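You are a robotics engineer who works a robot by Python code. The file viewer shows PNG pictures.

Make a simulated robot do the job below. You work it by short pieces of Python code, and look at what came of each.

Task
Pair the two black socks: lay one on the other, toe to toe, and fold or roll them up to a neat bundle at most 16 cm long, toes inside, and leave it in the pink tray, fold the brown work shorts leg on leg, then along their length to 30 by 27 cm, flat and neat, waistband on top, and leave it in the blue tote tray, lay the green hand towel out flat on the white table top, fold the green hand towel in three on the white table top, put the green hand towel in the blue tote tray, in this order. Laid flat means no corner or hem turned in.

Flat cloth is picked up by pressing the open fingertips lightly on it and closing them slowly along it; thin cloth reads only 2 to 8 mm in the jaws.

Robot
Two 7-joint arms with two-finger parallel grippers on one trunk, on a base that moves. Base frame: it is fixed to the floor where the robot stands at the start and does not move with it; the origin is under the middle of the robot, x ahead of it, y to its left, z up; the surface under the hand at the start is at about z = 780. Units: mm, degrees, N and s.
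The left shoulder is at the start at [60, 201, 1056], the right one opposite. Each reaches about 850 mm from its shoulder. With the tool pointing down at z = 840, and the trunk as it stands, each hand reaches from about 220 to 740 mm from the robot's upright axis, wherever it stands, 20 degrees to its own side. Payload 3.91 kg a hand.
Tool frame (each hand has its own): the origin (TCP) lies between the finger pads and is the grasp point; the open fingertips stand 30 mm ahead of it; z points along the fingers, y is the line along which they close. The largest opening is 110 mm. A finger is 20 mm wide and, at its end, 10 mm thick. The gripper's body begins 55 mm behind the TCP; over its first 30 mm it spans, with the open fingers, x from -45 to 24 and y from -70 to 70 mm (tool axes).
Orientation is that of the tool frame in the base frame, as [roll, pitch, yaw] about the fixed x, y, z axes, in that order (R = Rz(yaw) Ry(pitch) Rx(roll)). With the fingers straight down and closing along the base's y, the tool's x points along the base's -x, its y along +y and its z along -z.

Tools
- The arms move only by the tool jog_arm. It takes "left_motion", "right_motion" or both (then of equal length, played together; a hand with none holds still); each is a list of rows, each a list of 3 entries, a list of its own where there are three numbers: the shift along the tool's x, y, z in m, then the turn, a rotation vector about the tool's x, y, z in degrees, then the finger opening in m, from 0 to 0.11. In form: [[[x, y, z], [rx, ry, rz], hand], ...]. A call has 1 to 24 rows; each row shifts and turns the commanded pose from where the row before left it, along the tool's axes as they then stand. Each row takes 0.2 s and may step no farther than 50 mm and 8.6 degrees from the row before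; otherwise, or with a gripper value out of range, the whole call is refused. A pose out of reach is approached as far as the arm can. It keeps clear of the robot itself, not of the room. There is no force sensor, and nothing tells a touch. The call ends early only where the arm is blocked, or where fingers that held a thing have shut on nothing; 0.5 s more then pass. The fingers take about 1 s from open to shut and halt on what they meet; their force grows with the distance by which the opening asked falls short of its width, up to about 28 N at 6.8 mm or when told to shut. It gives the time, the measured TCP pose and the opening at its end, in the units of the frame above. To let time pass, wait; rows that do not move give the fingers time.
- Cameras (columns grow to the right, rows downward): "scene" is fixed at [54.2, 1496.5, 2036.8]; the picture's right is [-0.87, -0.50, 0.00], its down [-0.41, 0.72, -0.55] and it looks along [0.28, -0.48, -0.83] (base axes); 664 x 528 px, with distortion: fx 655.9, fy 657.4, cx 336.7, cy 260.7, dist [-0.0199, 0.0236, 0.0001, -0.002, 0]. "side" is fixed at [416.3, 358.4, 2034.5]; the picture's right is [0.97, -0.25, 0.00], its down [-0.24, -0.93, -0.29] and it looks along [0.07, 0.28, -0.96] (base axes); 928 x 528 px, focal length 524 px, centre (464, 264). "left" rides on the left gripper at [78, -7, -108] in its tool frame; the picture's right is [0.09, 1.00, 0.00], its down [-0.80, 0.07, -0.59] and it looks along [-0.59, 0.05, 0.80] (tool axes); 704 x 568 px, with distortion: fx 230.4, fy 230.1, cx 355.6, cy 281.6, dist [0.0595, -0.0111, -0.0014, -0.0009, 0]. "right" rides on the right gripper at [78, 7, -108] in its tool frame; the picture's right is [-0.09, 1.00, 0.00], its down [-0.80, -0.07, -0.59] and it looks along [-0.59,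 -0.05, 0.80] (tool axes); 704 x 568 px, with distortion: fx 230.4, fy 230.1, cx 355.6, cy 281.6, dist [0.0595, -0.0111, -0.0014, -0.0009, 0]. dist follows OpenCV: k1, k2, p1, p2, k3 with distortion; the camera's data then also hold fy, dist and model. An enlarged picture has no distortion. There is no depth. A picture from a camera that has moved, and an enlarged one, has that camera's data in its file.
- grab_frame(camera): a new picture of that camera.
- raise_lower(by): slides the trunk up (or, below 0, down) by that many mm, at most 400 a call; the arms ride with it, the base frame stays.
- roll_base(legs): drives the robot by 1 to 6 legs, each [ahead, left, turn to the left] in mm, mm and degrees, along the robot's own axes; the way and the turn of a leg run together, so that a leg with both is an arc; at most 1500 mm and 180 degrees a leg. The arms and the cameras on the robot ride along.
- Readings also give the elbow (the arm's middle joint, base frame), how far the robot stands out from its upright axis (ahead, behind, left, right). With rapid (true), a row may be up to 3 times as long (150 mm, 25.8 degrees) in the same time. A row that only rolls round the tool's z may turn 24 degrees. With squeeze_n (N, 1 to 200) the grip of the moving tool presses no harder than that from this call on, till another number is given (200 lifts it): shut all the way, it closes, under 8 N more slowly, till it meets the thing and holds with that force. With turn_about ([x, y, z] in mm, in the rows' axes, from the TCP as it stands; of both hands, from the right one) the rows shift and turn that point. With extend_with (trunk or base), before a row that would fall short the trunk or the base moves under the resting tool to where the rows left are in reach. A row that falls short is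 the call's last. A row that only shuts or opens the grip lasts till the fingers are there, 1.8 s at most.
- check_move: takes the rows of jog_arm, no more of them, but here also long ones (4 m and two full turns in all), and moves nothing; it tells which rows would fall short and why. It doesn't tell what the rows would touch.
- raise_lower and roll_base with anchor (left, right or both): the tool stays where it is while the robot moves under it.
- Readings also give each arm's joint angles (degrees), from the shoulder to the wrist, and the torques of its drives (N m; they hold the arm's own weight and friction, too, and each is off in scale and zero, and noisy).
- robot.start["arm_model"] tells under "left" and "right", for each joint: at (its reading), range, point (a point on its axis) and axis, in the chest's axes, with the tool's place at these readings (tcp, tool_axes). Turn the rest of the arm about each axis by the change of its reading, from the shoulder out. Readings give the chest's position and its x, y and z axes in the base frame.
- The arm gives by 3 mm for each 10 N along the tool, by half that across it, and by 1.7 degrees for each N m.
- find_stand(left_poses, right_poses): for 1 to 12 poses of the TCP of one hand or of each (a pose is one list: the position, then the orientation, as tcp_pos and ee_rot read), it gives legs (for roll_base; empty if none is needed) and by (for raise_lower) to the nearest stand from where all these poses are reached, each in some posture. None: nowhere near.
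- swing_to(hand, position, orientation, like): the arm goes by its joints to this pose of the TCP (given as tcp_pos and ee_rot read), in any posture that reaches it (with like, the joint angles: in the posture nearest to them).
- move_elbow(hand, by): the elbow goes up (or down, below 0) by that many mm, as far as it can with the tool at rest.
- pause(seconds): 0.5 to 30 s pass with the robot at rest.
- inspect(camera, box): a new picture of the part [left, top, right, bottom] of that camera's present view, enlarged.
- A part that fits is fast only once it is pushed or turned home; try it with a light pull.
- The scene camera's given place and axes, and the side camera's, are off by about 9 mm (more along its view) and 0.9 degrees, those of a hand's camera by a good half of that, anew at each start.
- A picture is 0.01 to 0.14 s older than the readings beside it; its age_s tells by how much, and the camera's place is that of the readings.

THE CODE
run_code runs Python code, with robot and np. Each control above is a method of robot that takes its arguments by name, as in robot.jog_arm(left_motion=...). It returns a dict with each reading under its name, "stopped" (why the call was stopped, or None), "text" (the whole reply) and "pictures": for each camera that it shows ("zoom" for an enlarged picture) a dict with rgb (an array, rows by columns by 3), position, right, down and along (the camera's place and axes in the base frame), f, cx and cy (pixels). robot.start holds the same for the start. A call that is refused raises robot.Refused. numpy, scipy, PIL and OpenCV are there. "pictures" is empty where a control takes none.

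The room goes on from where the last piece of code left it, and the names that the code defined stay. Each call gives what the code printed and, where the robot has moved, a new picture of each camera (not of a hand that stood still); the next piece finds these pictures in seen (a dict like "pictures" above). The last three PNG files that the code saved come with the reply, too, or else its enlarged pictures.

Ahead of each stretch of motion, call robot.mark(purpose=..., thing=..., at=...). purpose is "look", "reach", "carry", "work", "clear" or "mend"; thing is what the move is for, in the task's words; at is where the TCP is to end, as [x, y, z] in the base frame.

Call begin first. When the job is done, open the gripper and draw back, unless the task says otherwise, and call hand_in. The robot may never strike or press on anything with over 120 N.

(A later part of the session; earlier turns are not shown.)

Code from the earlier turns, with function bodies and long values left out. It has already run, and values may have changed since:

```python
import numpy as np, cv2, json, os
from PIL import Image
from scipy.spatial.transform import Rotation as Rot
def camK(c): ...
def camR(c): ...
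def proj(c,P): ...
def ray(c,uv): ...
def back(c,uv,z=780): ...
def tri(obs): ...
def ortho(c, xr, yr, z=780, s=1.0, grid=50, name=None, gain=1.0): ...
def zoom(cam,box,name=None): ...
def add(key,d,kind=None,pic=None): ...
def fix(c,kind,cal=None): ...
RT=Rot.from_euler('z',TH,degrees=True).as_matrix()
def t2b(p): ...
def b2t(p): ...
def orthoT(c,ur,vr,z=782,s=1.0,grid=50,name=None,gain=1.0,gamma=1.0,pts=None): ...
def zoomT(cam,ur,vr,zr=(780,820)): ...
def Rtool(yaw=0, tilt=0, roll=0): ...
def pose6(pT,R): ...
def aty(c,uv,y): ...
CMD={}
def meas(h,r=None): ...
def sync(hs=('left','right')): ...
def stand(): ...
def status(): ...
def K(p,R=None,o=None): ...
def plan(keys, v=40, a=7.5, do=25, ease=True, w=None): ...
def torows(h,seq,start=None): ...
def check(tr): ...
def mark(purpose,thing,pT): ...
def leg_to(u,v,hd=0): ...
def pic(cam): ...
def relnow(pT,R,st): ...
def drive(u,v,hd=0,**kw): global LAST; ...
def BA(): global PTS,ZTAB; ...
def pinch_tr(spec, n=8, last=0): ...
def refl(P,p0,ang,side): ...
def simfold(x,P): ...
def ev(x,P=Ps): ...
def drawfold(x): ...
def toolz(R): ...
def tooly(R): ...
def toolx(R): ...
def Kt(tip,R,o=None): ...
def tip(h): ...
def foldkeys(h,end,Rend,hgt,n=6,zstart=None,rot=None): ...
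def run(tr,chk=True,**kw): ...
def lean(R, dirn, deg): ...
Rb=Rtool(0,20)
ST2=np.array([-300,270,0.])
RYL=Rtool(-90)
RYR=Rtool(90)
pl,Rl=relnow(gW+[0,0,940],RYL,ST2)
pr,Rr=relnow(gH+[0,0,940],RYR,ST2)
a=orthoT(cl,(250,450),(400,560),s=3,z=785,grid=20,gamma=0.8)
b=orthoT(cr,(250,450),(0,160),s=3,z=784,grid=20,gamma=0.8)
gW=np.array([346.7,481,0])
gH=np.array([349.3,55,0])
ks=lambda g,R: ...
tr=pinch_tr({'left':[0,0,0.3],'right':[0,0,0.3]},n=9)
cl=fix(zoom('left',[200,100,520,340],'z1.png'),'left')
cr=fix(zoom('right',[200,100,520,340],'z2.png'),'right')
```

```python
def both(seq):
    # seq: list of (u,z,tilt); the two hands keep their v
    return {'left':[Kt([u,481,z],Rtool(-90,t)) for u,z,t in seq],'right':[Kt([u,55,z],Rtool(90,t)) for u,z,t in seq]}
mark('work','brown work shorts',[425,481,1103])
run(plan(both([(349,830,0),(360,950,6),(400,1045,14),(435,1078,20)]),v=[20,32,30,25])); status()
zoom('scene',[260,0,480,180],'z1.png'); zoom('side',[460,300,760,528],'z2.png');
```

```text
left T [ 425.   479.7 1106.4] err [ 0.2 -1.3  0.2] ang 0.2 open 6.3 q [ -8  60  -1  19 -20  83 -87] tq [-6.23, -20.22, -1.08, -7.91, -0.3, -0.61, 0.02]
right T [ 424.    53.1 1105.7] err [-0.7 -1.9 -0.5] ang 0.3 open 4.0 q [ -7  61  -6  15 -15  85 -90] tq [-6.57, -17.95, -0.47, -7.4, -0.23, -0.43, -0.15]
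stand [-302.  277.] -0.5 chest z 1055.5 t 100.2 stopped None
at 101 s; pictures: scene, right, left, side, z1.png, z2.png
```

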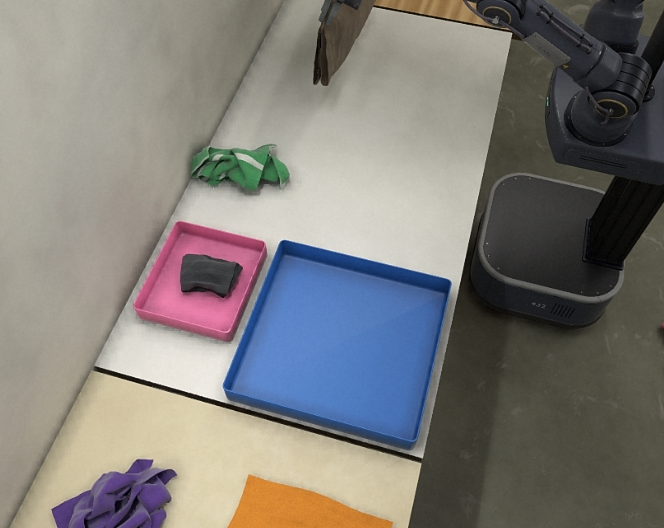

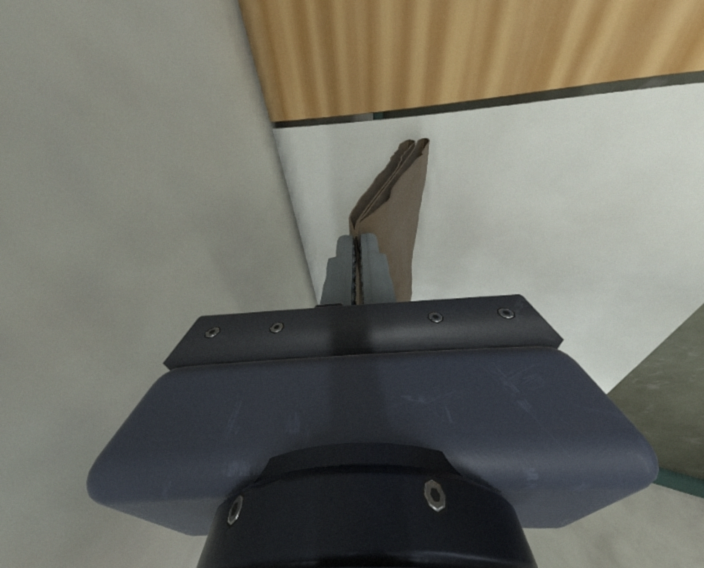

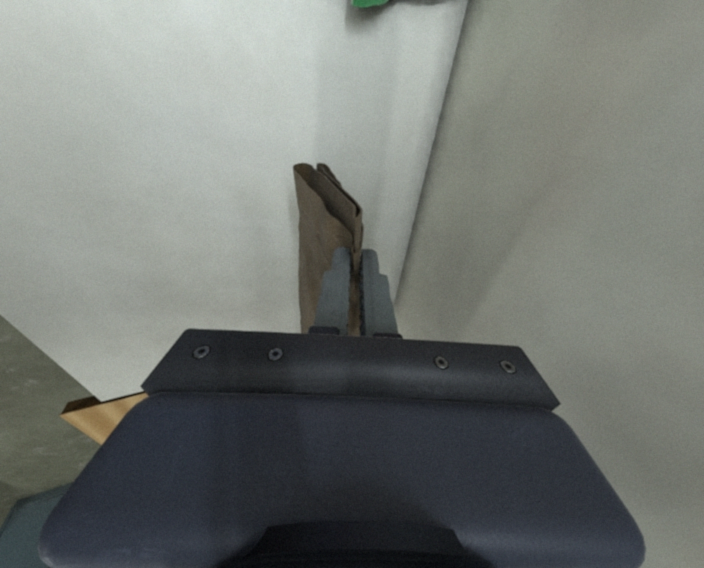

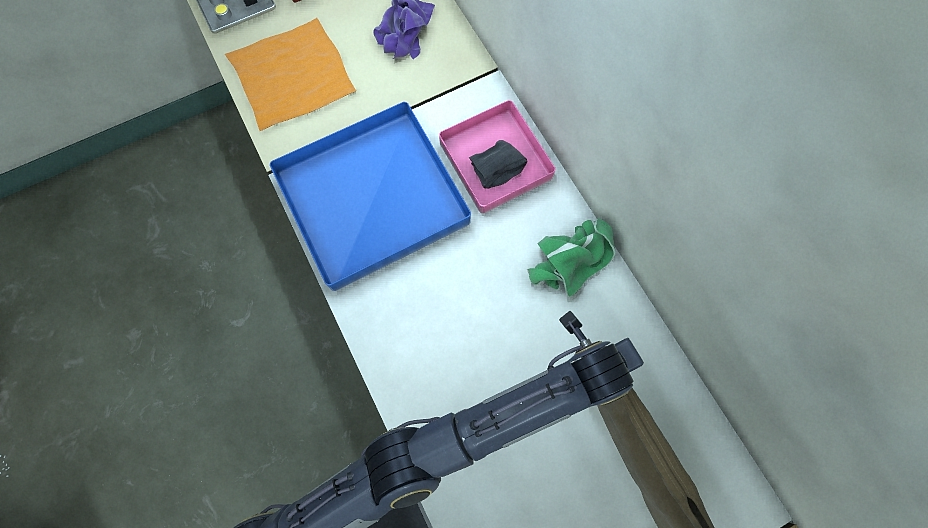

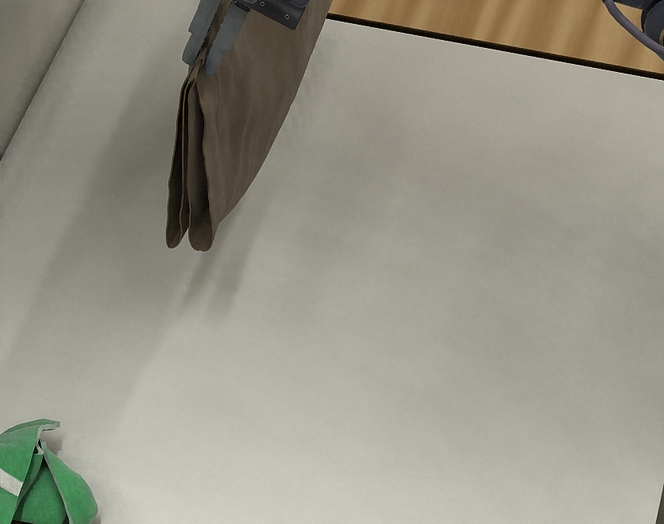

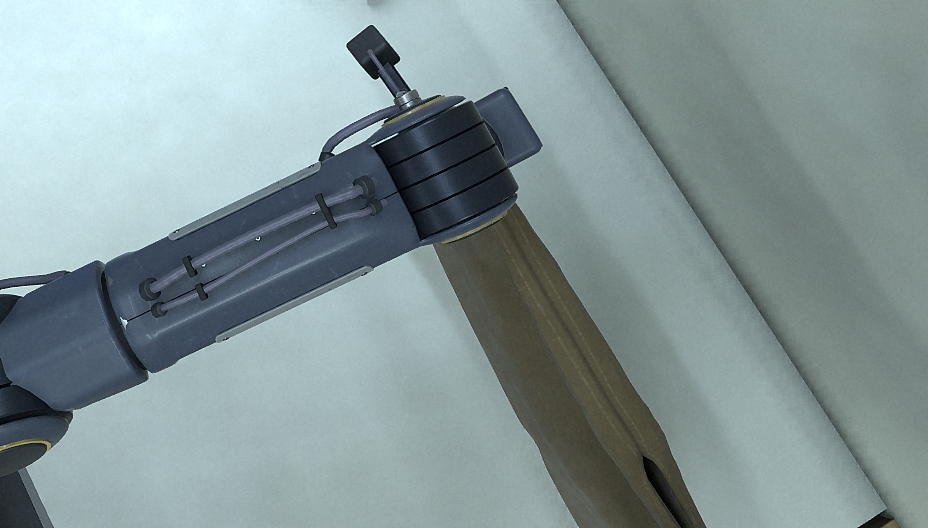

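```python
def both(seq):
    return {'left':[Kt([u,481+dv,z],Rtool(-90,t)) for u,z,t,dv in seq],'right':[Kt([u,55+dv,z],Rtool(90,t)) for u,z,t,dv in seq]}
mark('work','brown work shorts',[115,491,817])
run(plan(both([(418,1050,22,10),(340,985,27,10),(240,893,35,10),(160,815,41,10),(135,794,42,10)]),v=[25,28,28,25,14])); status()
zoom('scene',[300,0,540,190],'z1.png'); zoom('left',[200,100,560,340],'z2.png'); zoom('right',[150,100,510,340],'z3.png');
```

```text
left T [114.5 489.9 816.3] err [-0.5 -1.1  0. ] ang 0.3 open 6.3 q [-34  64 -49 138 -16 -53 -61] tq [-3.83, -11.32, -3.4, 0.0, 0.32, -0.61, 0.02]
right T [114.4  63.8 816.1] err [-0.6 -1.2 -0.2] ang 0.2 open 4.2 q [-31  60 -44 137 -12 -50 -68] tq [-4.04, -9.74, -2.15, -0.46, 0.31, -0.45, -0.01]
stand [-301.9  277. ] -0.5 chest z 1055.9 t 105.7 stopped None
at 106 s; pictures: scene, right, left, side, z1.png, z2.png, z3.png
```

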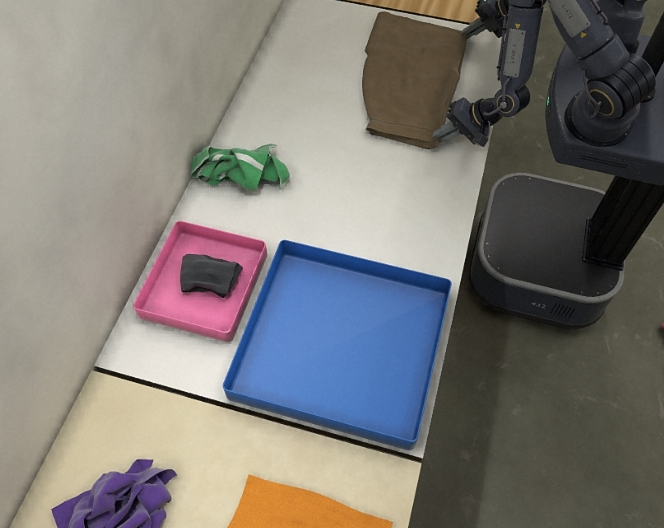

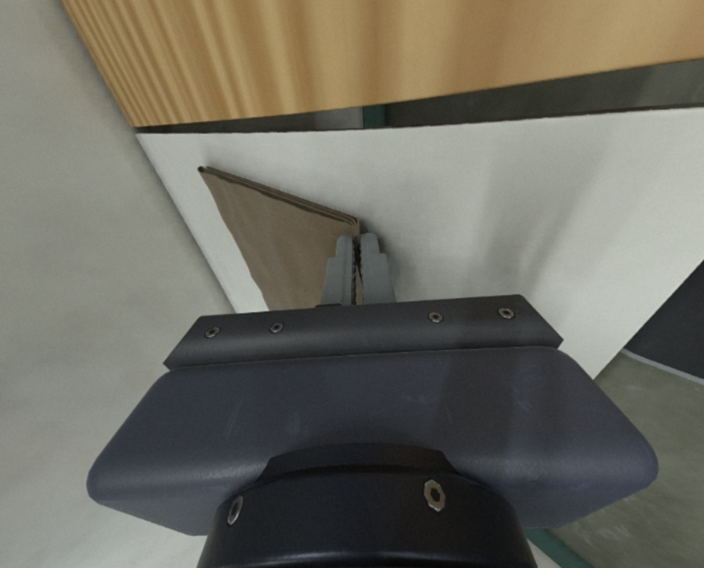

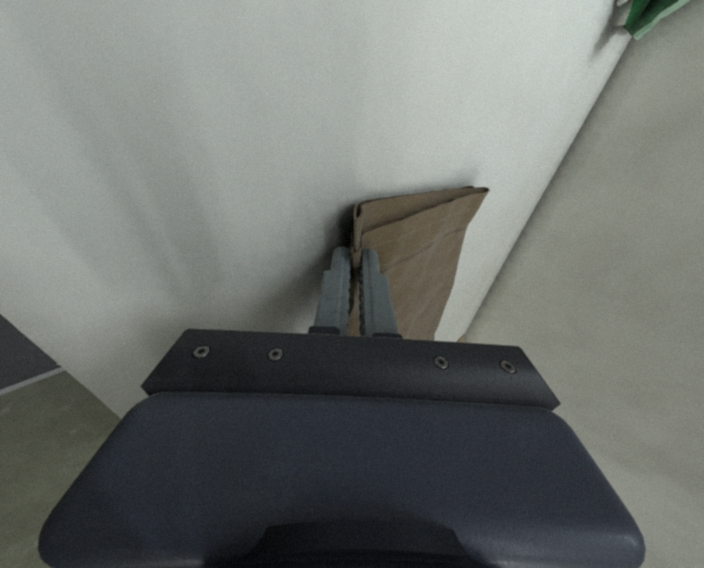

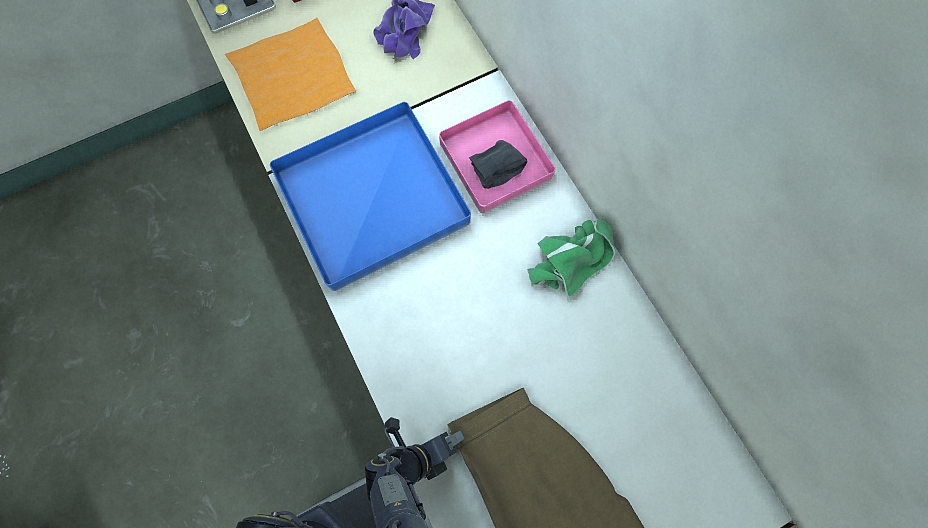

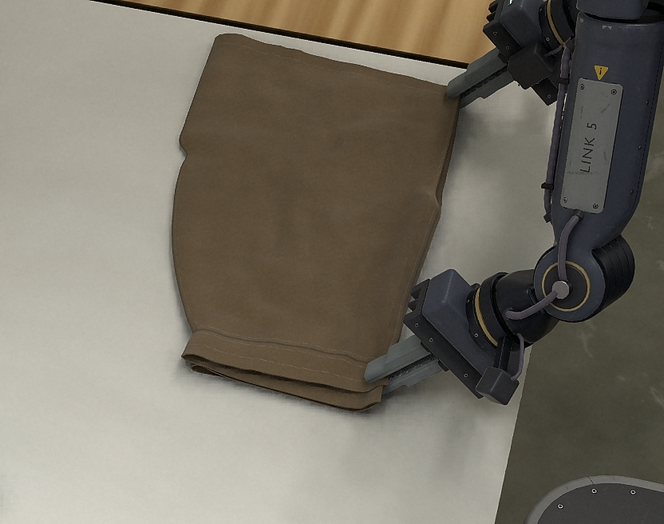

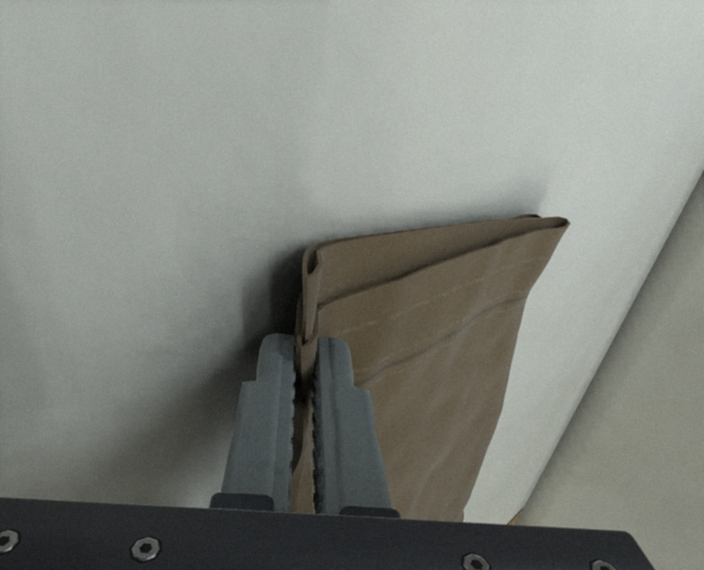

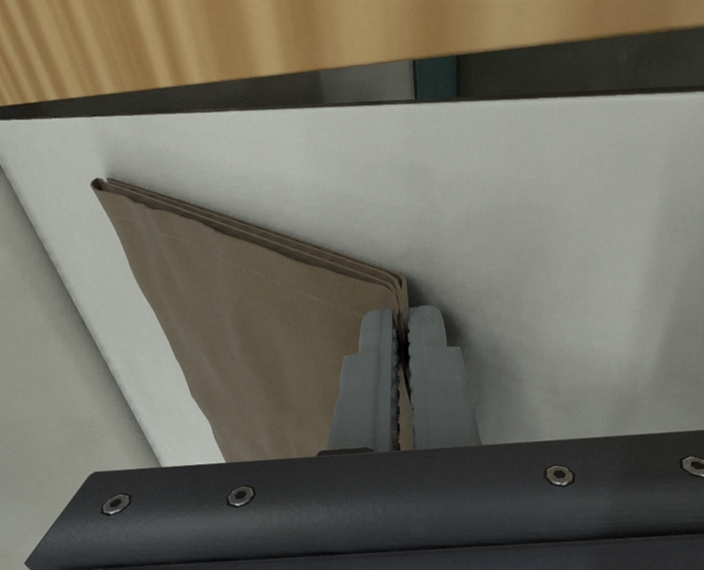

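```python
mark('clear','brown work shorts',[130,400,920])
KS={}
for h,yaw,end,mid in(('left',-90,[140,330,900],[125,440,880]),('right',90,[370,270,900],[150,110,880])):
    R=CMD[h][1]; y=tooly(R); y=y if y[2]>0 else -y
    t1=tip(h)+y*12+[0,0,1]
    KS[h]=[Kt(t1,R,30),Kt(t1+[-30,0,0],Rtool(yaw,33)),Kt(t1+[-38,0,35],Rtool(yaw*0.9,22)),Kt(mid,Rtool(yaw*0.6,15),50),Kt(end,Rtool(0,12),56)]
run(plan(KS,v=[7,15,25,40,42],do=14,a=8.2)); status()
csc=fix(zoom('scene',[300,0,540,190],'z1.png'),'scene'); cl=pic('left'); cr=pic('right')
a=orthoT(csc,(60,460),(0,560),s=2,z=790,grid=20,gamma=0.8,name='o1.png')
```

```text
left T [132.9 329.6 929.3] err [-0.9 -0.4 -0. ] ang 0.2 open 54.0 q [-58  42 -41 111   6  32  19] tq [-2.97, -10.49, -1.87, -5.35, -0.07, -0.28, -0.01]
right T [363.1 269.4 928.9] err [-0.7 -0.6 -0.4] ang 0.3 open 55.0 q [-34  73 -38  45  14  63  13] tq [-6.22, -17.39, -1.49, -6.02, 0.07, -0.21, -0.1]
stand [-302.  277.] -0.5 chest z 1055.9 t 110.0 stopped None
at 110 s; pictures: scene, right, left, side, z1.png, o1.png
```

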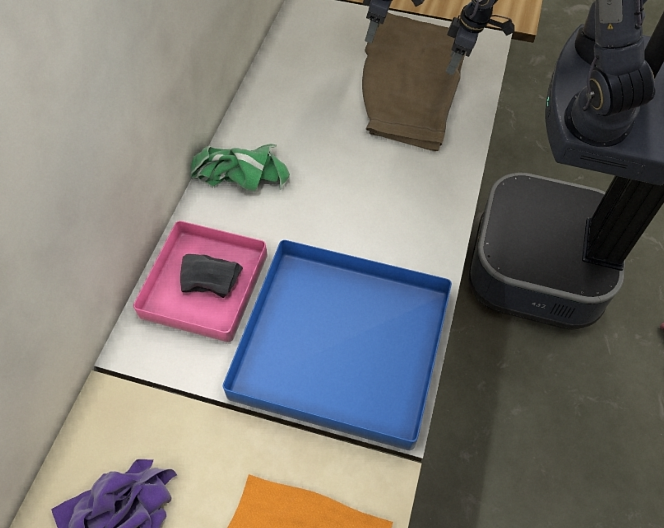

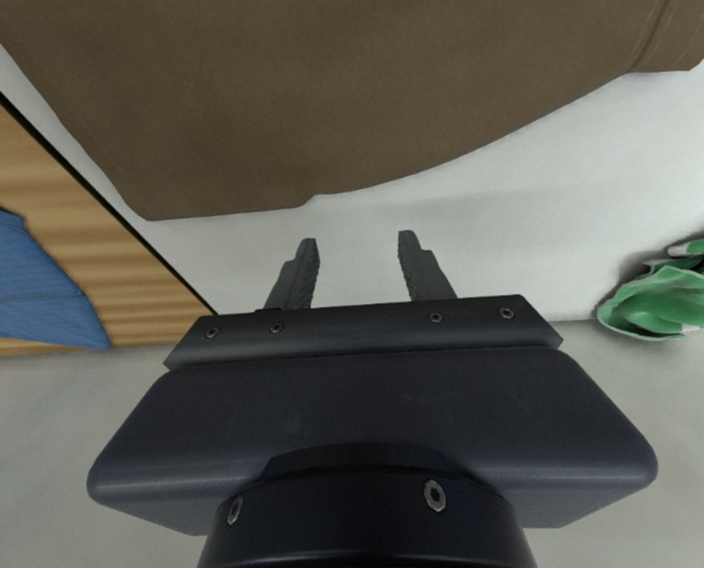

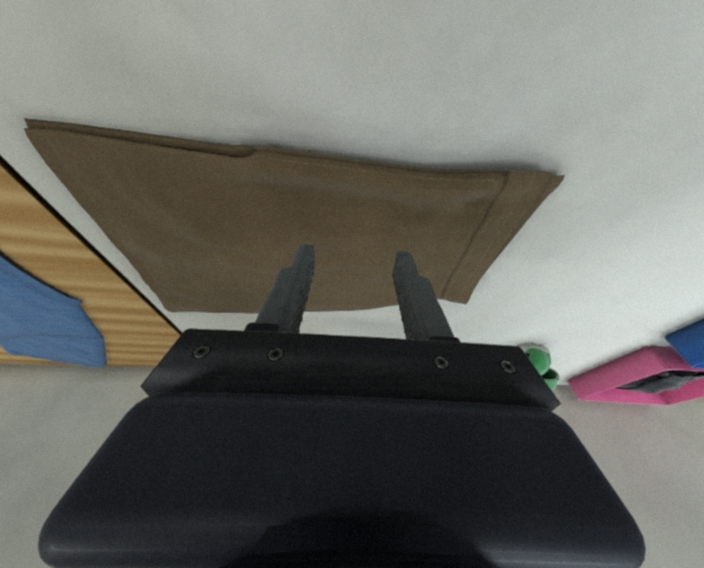

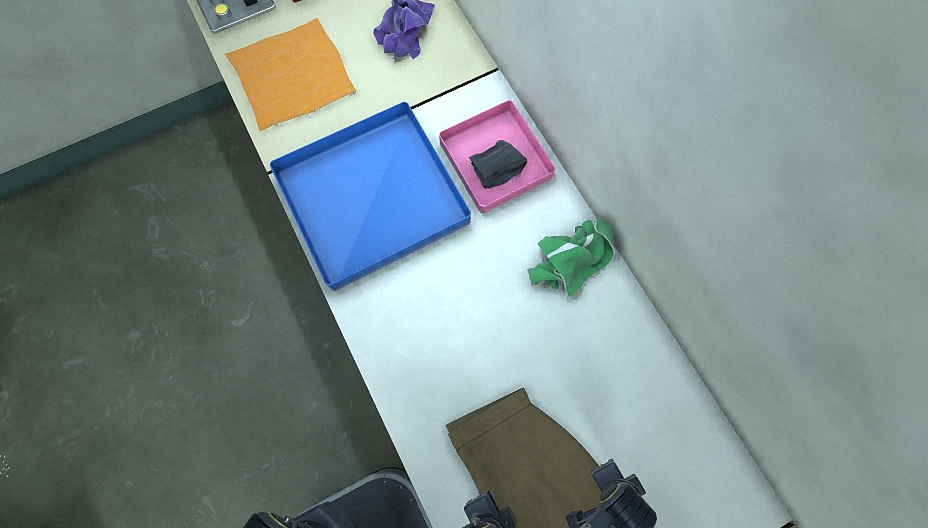

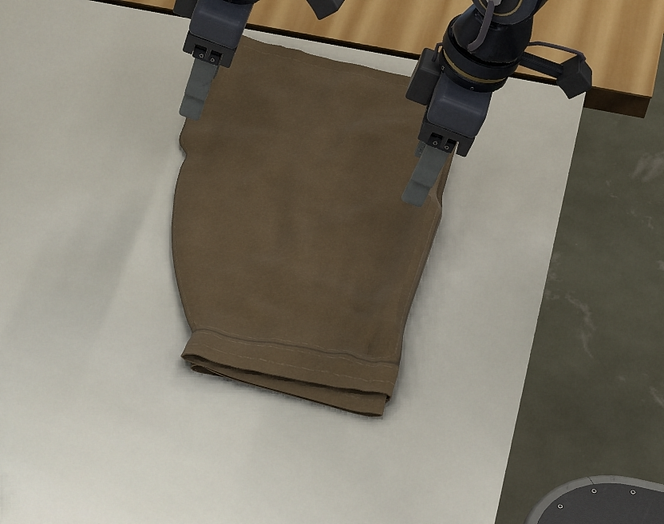

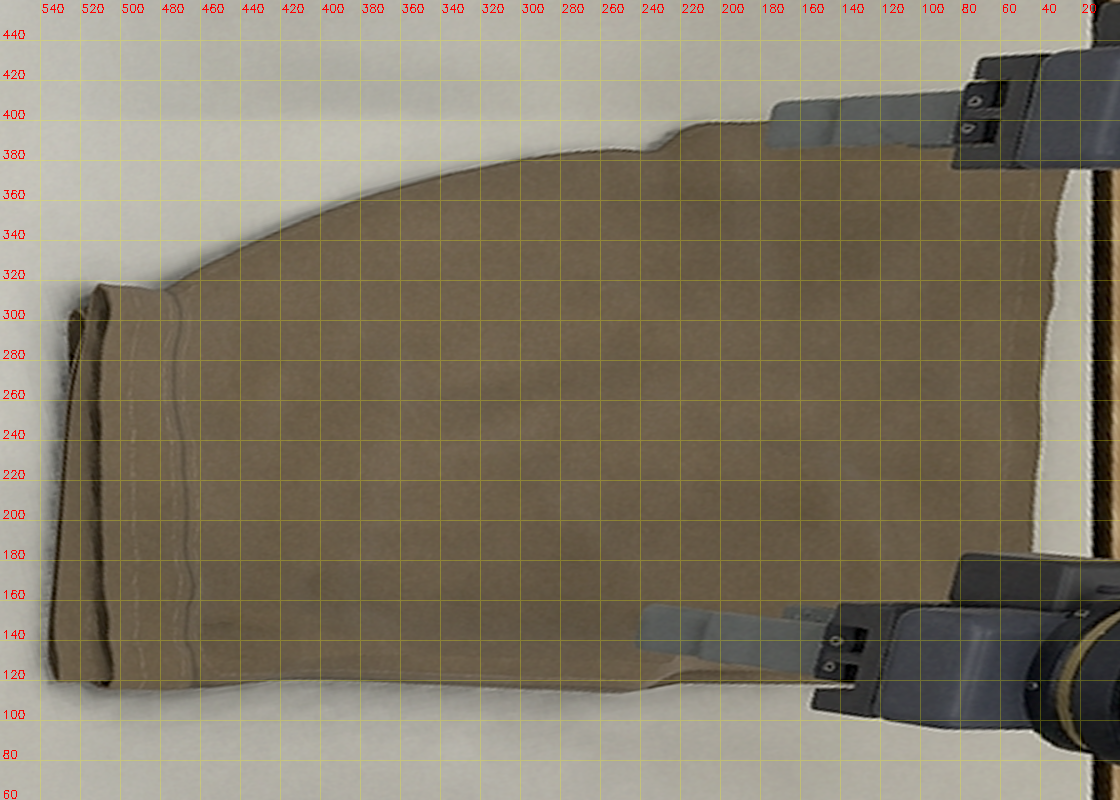

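```python
a=orthoT(cl,(80,430),(0,560),s=1.6,z=788,grid=20,gamma=0.8); b=orthoT(cr,(80,430),(0,560),s=1.6,z=790,grid=20,gamma=0.8)
Image.fromarray(np.vstack([a,b])).save('o1.png')
```

```text
at 110 s; pictures: o1.png
```

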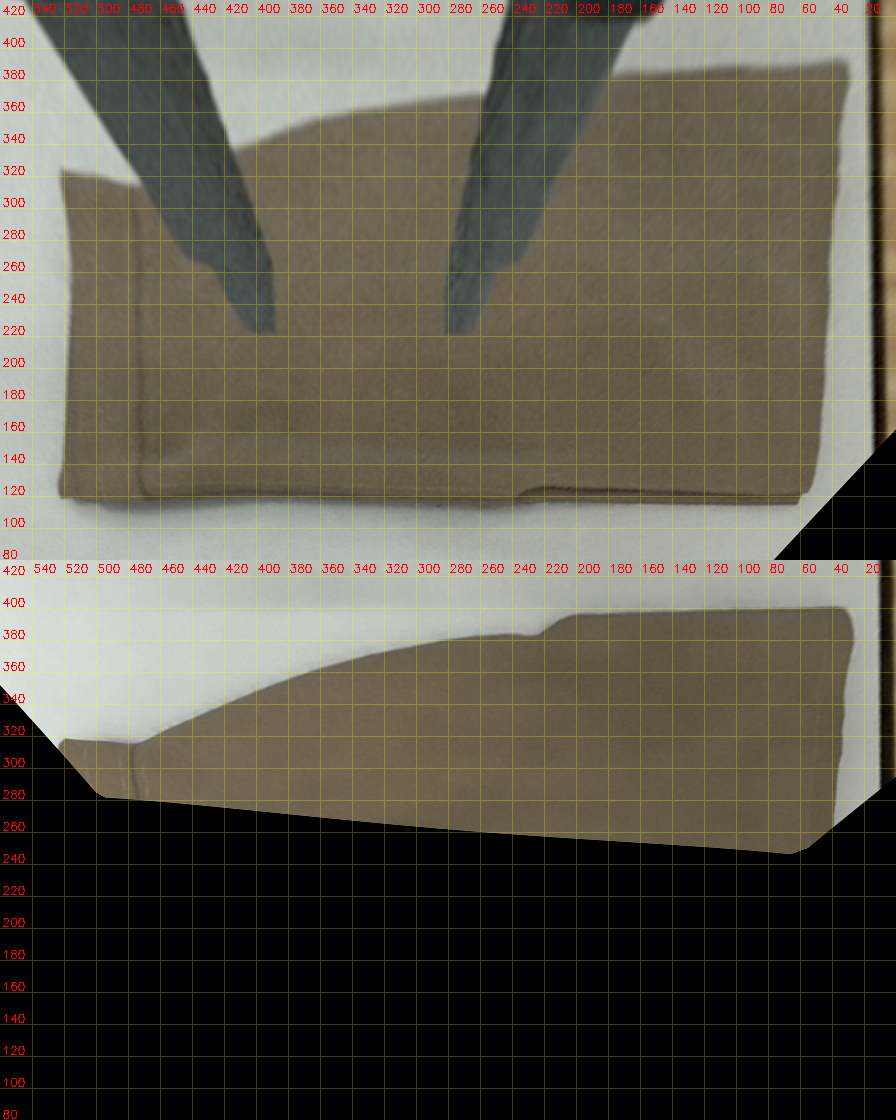

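```python
R2=Rtool(0,10)
gN=np.array([140,291,0.]); gF=np.array([352,291,0.])
mark('reach','brown work shorts',gN+[0,0,813])
ks=lambda g:[Kt(g+[0,0,820],R2,56),Kt(g+[0,0,796],R2),Kt(g+[0,0,783.5],R2)]
run(plan({'left':ks(gN),'right':ks(gF)},v=[42,25,10])); status()
def close_tr(hs,n=4):
    return {h:[(CMD[h][0],CMD[h][1],CMD[h][2]*(1-i/n)) for i in range(1,n+1)] for h in hs}
run(close_tr(['left','right'])); status()
zoom('left',[200,100,520,340],'z1.png'); zoom('right',[200,100,520,340],'z2.png'); zoom('scene',[330,0,520,170],'z3.png');
```

```text
left T [134.6 290.3 816.1] err [-0.2 -0.7  3.1] ang 0.2 open 54.0 q [-41  57 -20 107 -16  20  44] tq [-3.42, -10.5, -0.63, -2.78, 0.04, -0.17, 0.06]
right T [346.5 290.7 815.5] err [-0.3 -0.3  2.5] ang 0.4 open 55.0 q [-33  83 -36  47  18  53  14] tq [-5.55, -15.55, -1.2, -4.37, 0.17, 0.04, -0.06]
stand [-302.  277.] -0.5 chest z 1056.6 t 112.2 stopped None
left T [135.2 290.4 816.9] err [ 0.4 -0.6  3.9] ang 0.4 open 9.2 q [-42  57 -21 107 -16  20  44] tq [-3.31, -9.28, -0.71, -1.45, 0.18, 0.0, 0.03]
right T [346.4 290.6 815.8] err [-0.4 -0.4  2.8] ang 0.4 open 10.9 q [-33  82 -36  48  18  53  14] tq [-4.58, -14.5, -1.4, -3.78, -0.03, 0.05, -0.02]
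stand [-301.9  277. ] -0.5 chest z 1056.3 t 116.2 stopped None
at 116 s; pictures: scene, right, left, side, z1.png, z2.png, z3.png
```

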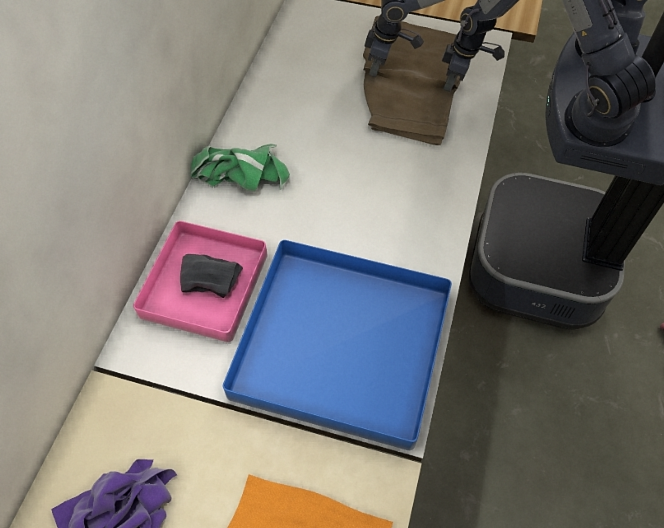

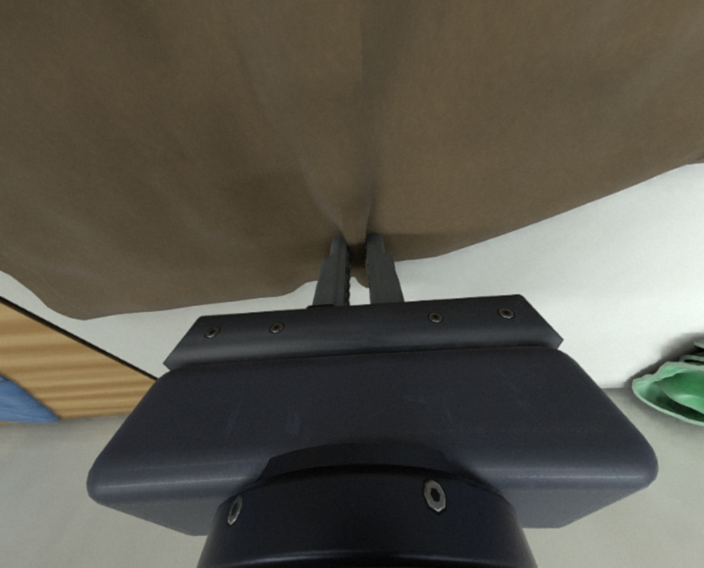

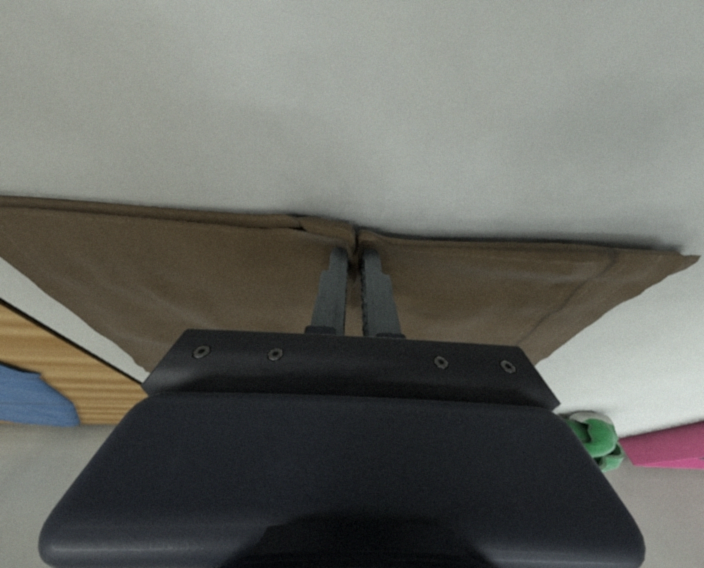

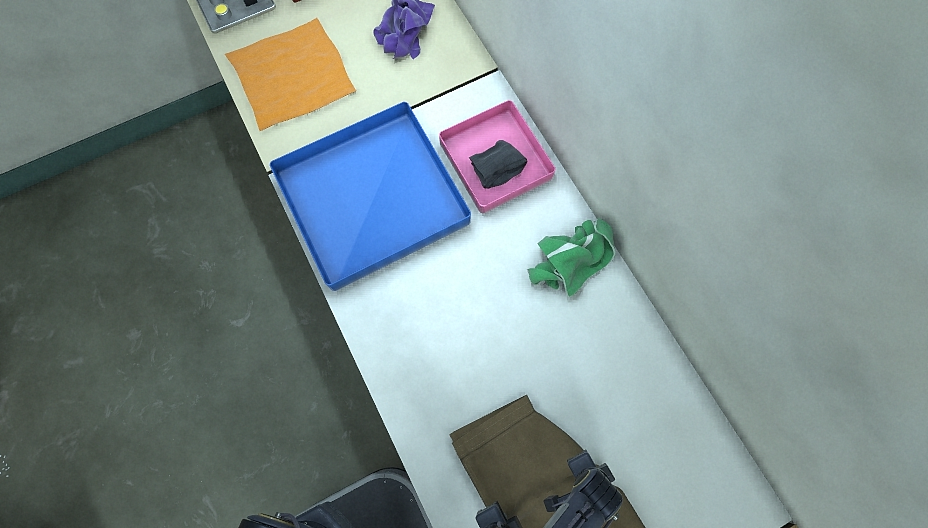

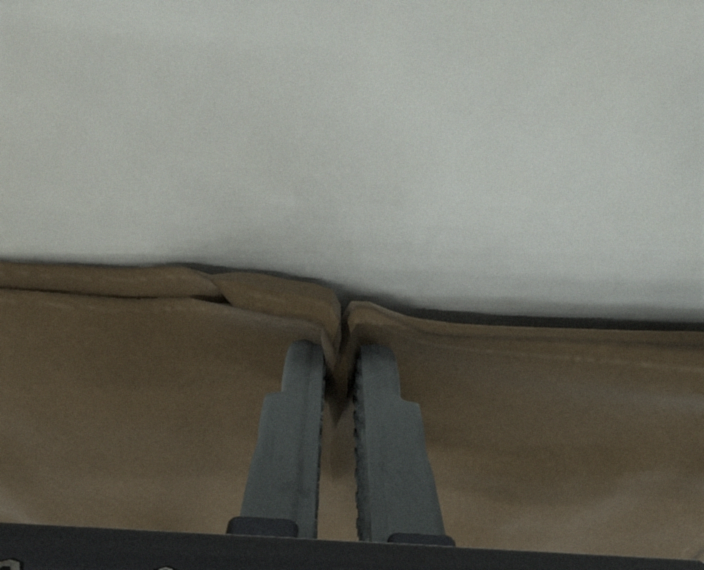

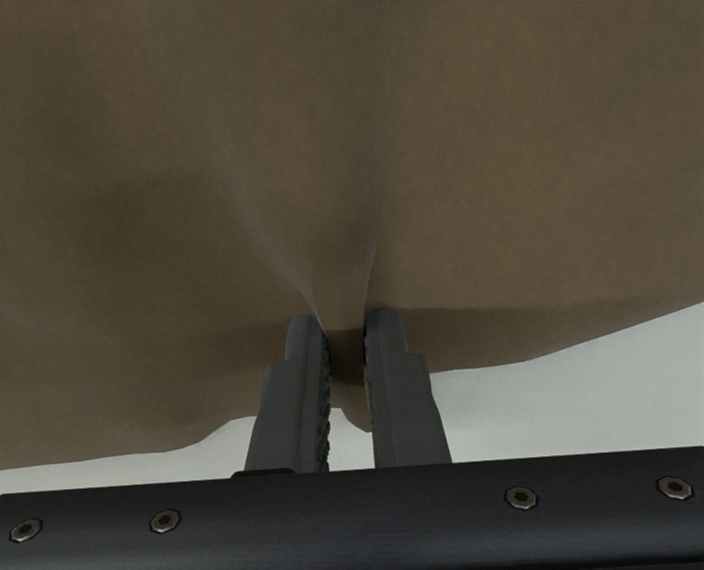

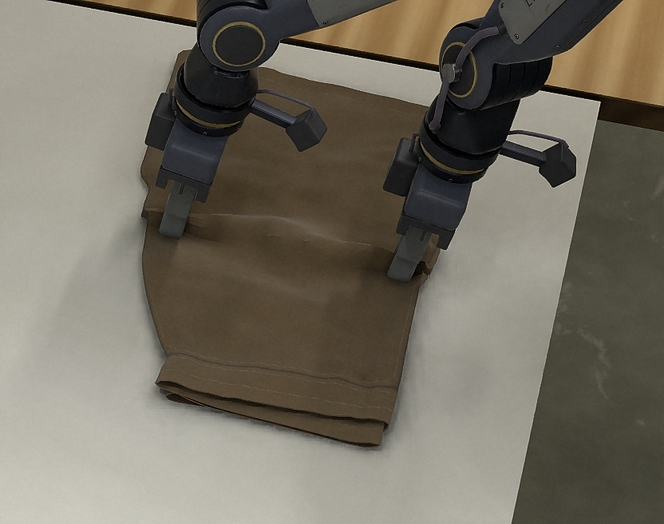

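```python
def bar(c,psi,lam,half=106,R0=None):
    R0=R2 if R0 is None else R0
    Rz=Rot.from_euler('z',psi,degrees=True).as_matrix()
    ax=Rz@[1.,0,0]; n=Rz@[0,1.,0]
    R=lean(RT@Rz@RT.T@R0,n,lam) if lam else RT@Rz@RT.T@R0
    c=np.array(c,float)
    return Kt(c-half*ax,R),Kt(c+half*ax,R)
def bars(seq,**kw):
    ks=[bar(*s,**kw) for s in seq]
    return {'left':[k[0] for k in ks],'right':[k[1] for k in ks]}
seq=[([246,291,825],0,0),([246,291,910],0,0),([252,289,995],-8,0),([265,286,1055],-25,2),([290,283,1085],-48,6),([315,280,1097],-70,10),([335,277,1100],-90,14)]
mark('work','brown work shorts',[328,383,1129])
run(plan(bars(seq),v=[20,30,30,28,25,25,25],a=6)); status()
zoom('scene',[300,0,540,190],'z1.png'); zoom('left',[200,60,560,340],'z2.png');
```

```text
NOT RUN: 23 left hand would fall short: row 5, 6, 7 (row 5: the arm would meet the other arm; short by 14.0 mm and 0.0 degrees; another posture of the arm reaches the last pose; with extend_with the robot looks for a place from which the rows are in reach)
Traceback (most recent call last):
  File "code48", line 14, in <module>
    run(plan(bars(seq),v=[20,30,30,28,25,25,25],a=6)); status()
    ~~~^^^^^^^^^^^^^^^^^^^^^^^^^^^^^^^^^^^^^^^^^^^^^^
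  File "code30", line 8, in run
    print('NOT RUN:',n,r['text']); raise RuntimeError('check failed')
                                   ^^^^^^^^^^^^^^^^^^^^^^^^^^^^^^^^^^
RuntimeError: check failed
at 116 s; pictures: scene, side
```

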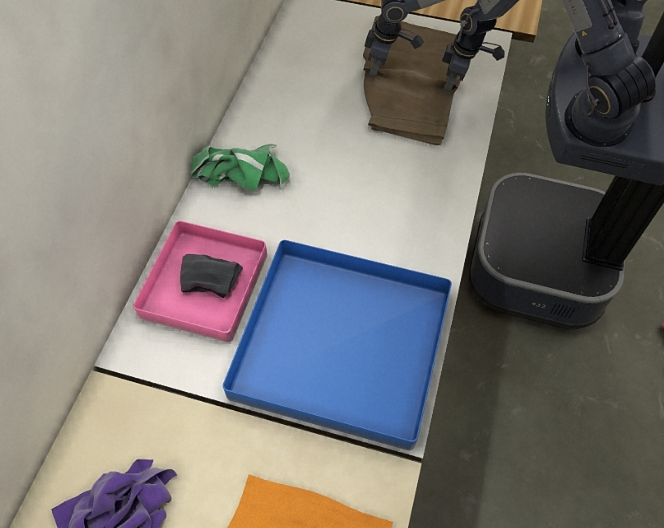

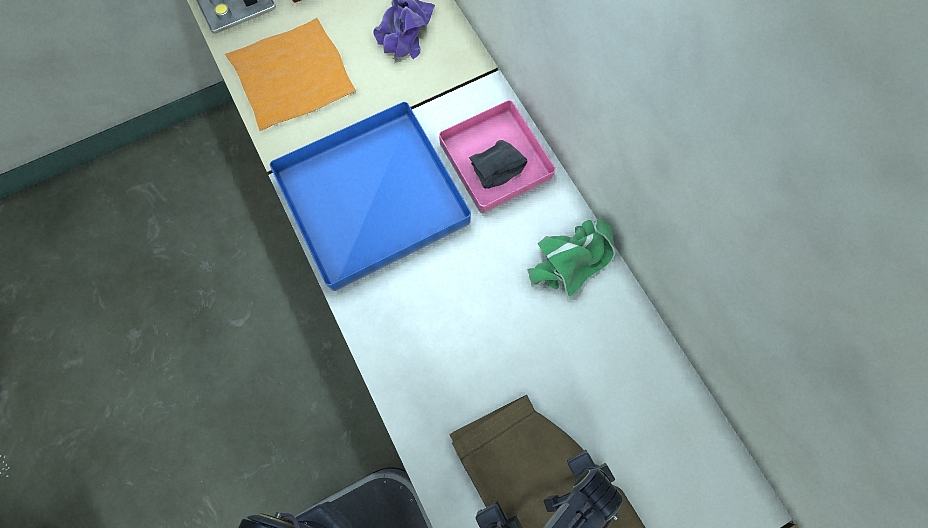

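```python
cands={
'a':[([246,291,825],0,0),([246,291,900],-8,0),([252,289,985],-22,0),([265,286,1050],-38,2),([290,283,1083],-56,6),([315,280,1097],-74,10),([335,277,1100],-90,14)],
'b':[([246,291,825],-2,0),([246,291,900],-15,0),([252,289,985],-32,0),([265,286,1050],-48,2),([290,283,1083],-63,6),([315,280,1097],-77,10),([335,277,1100],-90,14)]}
TR={}
for k,seq in cands.items():
    TR[k]=plan(bars(seq),v=[20,30,30,28,25,25,25],a=6); print(k); r=check(TR[k])
```

```text
a
check 21 rows: every row is in reach
b
check 19 rows: every row is in reach
at 116 s; pictures: scene, side
```

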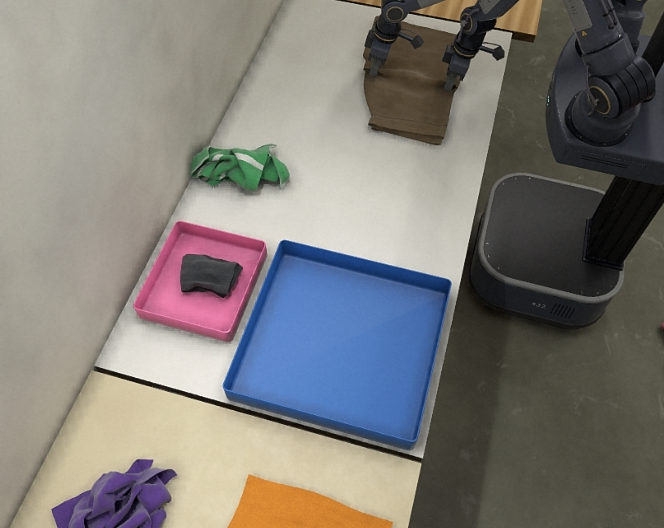

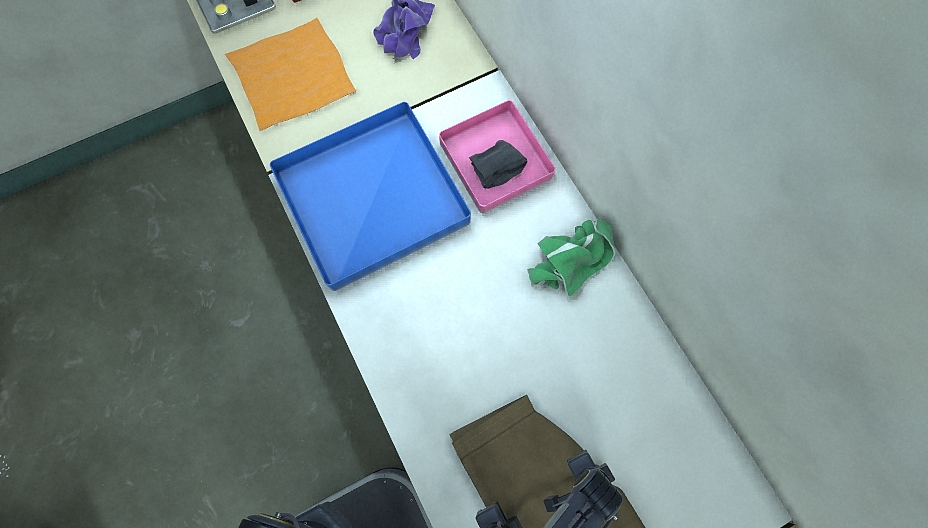

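```python
mark('work','brown work shorts',[328,388,1129])
run(TR['a']); status()
zoom('scene',[260,0,500,190],'z1.png'); zoom('left',[200,60,560,340],'z2.png'); zoom('right',[200,60,560,340],'z3.png');
```

```text
left T [ 328.1  388.2 1128.5] err [ 0.2 -0.  -0.2] ang 0.1 open 5.9 q [-13  42   5  51 -17  77 -75] tq [-5.69, -15.9, 0.46, -7.5, -0.16, -0.26, 0.04]
right T [ 328.1  174.4 1128.8] err [ 0.3 -1.8  0.1] ang 0.3 open 9.7 q [-43  58 -60  44  17  83  94] tq [-4.82, -14.62, -2.88, -6.53, -0.4, -0.17, -0.12]
stand [-301.9  277. ] -0.5 chest z 1055.5 t 120.9 stopped None
at 122 s; pictures: scene, right, left, side, z1.png, z2.png, z3.png
```

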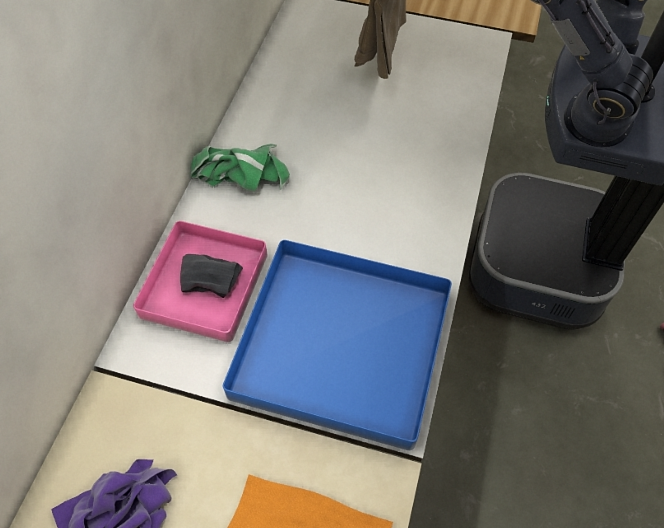

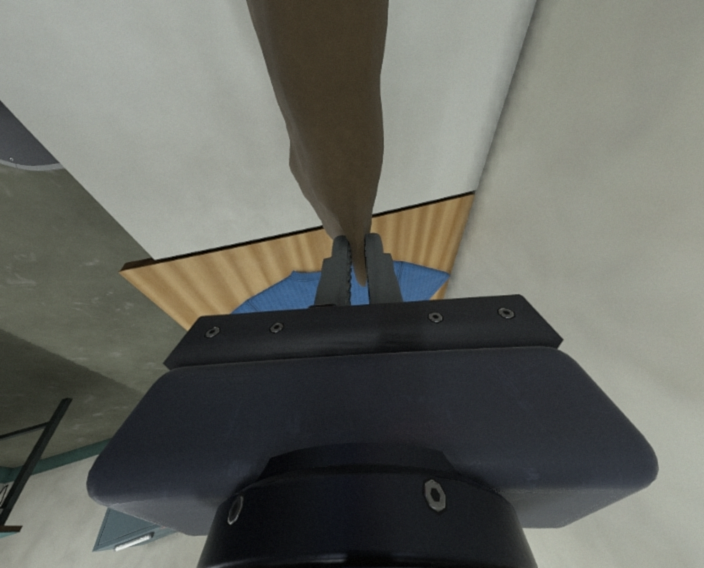

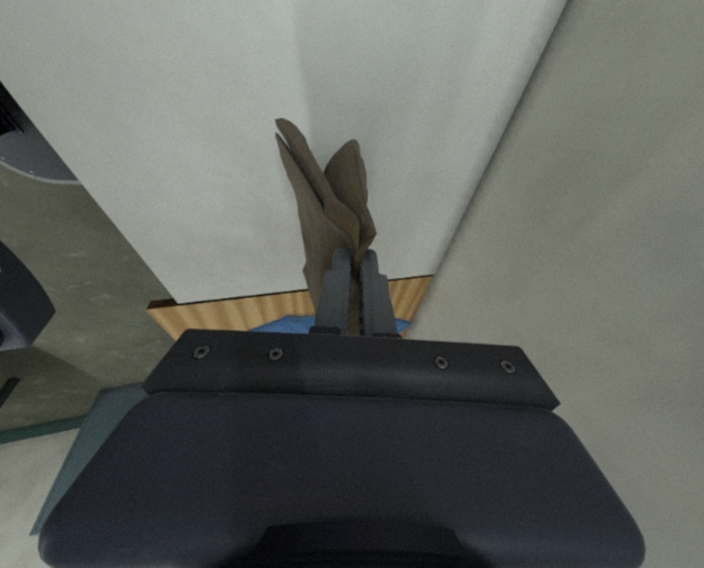

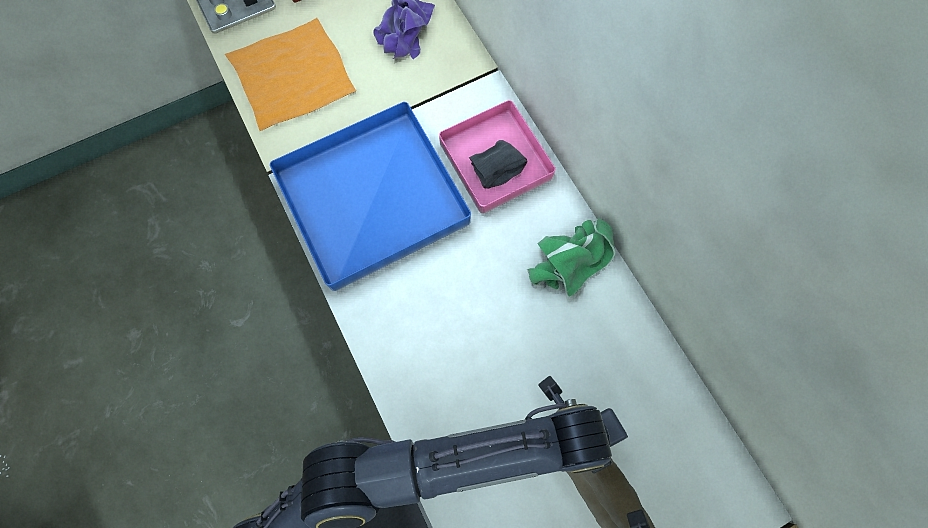

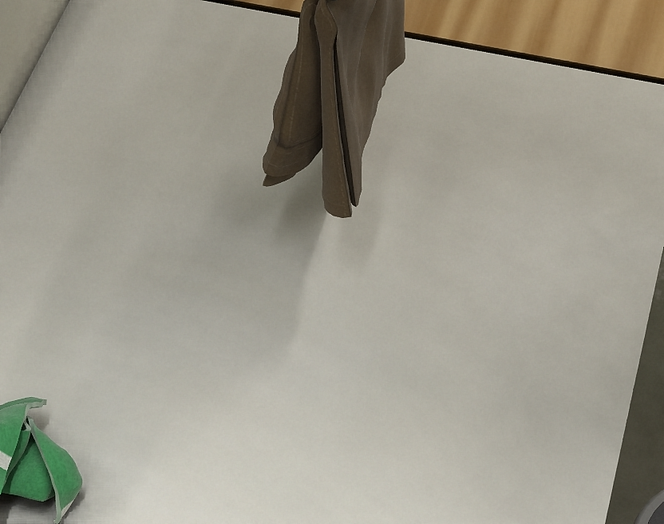

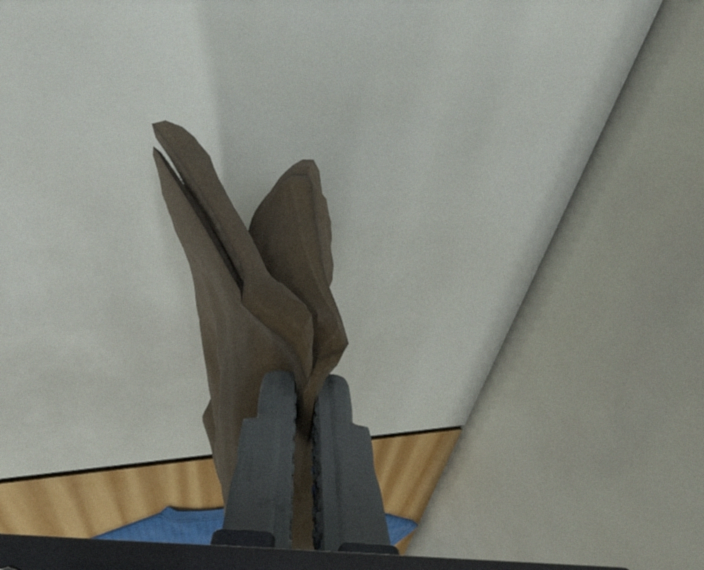

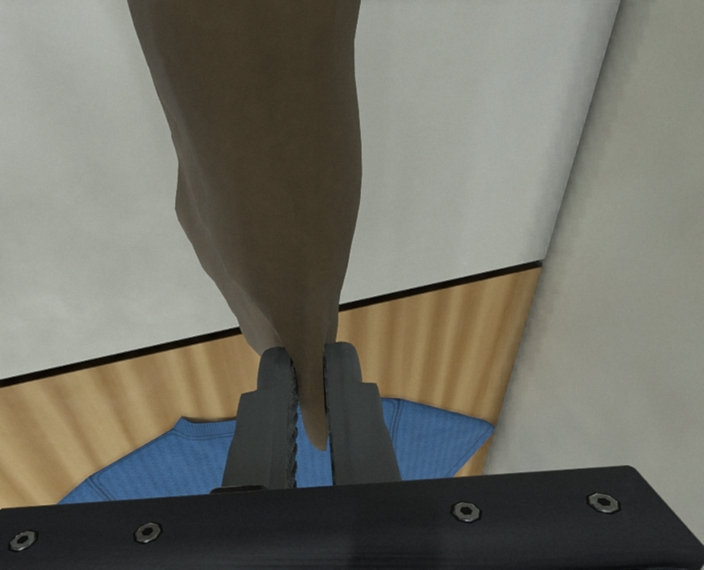

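```python
csc=fix(zoom('scene',[260,0,500,190]),'scene'); cl=fix(zoom('left',[200,60,560,340]),'left'); cr=fix(zoom('right',[150,0,560,300],'z3.png'),'right')
for n,o in dict(hemIn=[(csc,(350,216)),(cl,(155,123))],hemOut=[(csc,(358,205)),(cl,(155,148))],waist=[(csc,(264,185)),(cl,(312,160))],hemFar=[(csc,(404,62)),(cl,(203,412))]).items():
    X,e=tri(o); print(n,b2t(X).round(0),np.round(e,1))
X,e=tri([(csc,(404,62)),(fix(zoom('right',[200,60,560,340]),'right'),(176,208))]); print(b2t(X),e)
```

```text
hemIn [292. 408. 880.] [1. 1.]
hemOut [289. 396. 884.] [2.4 2.4]
waist [384. 393. 884.] [4.8 4.8]
hemFar [300. 153. 861.] [4.9 4.9]
[297.11737959 152.00475188 862.5647415 ] [1.76881154536785, 1.7688115453676723]
at 122 s; pictures: z3.png
```

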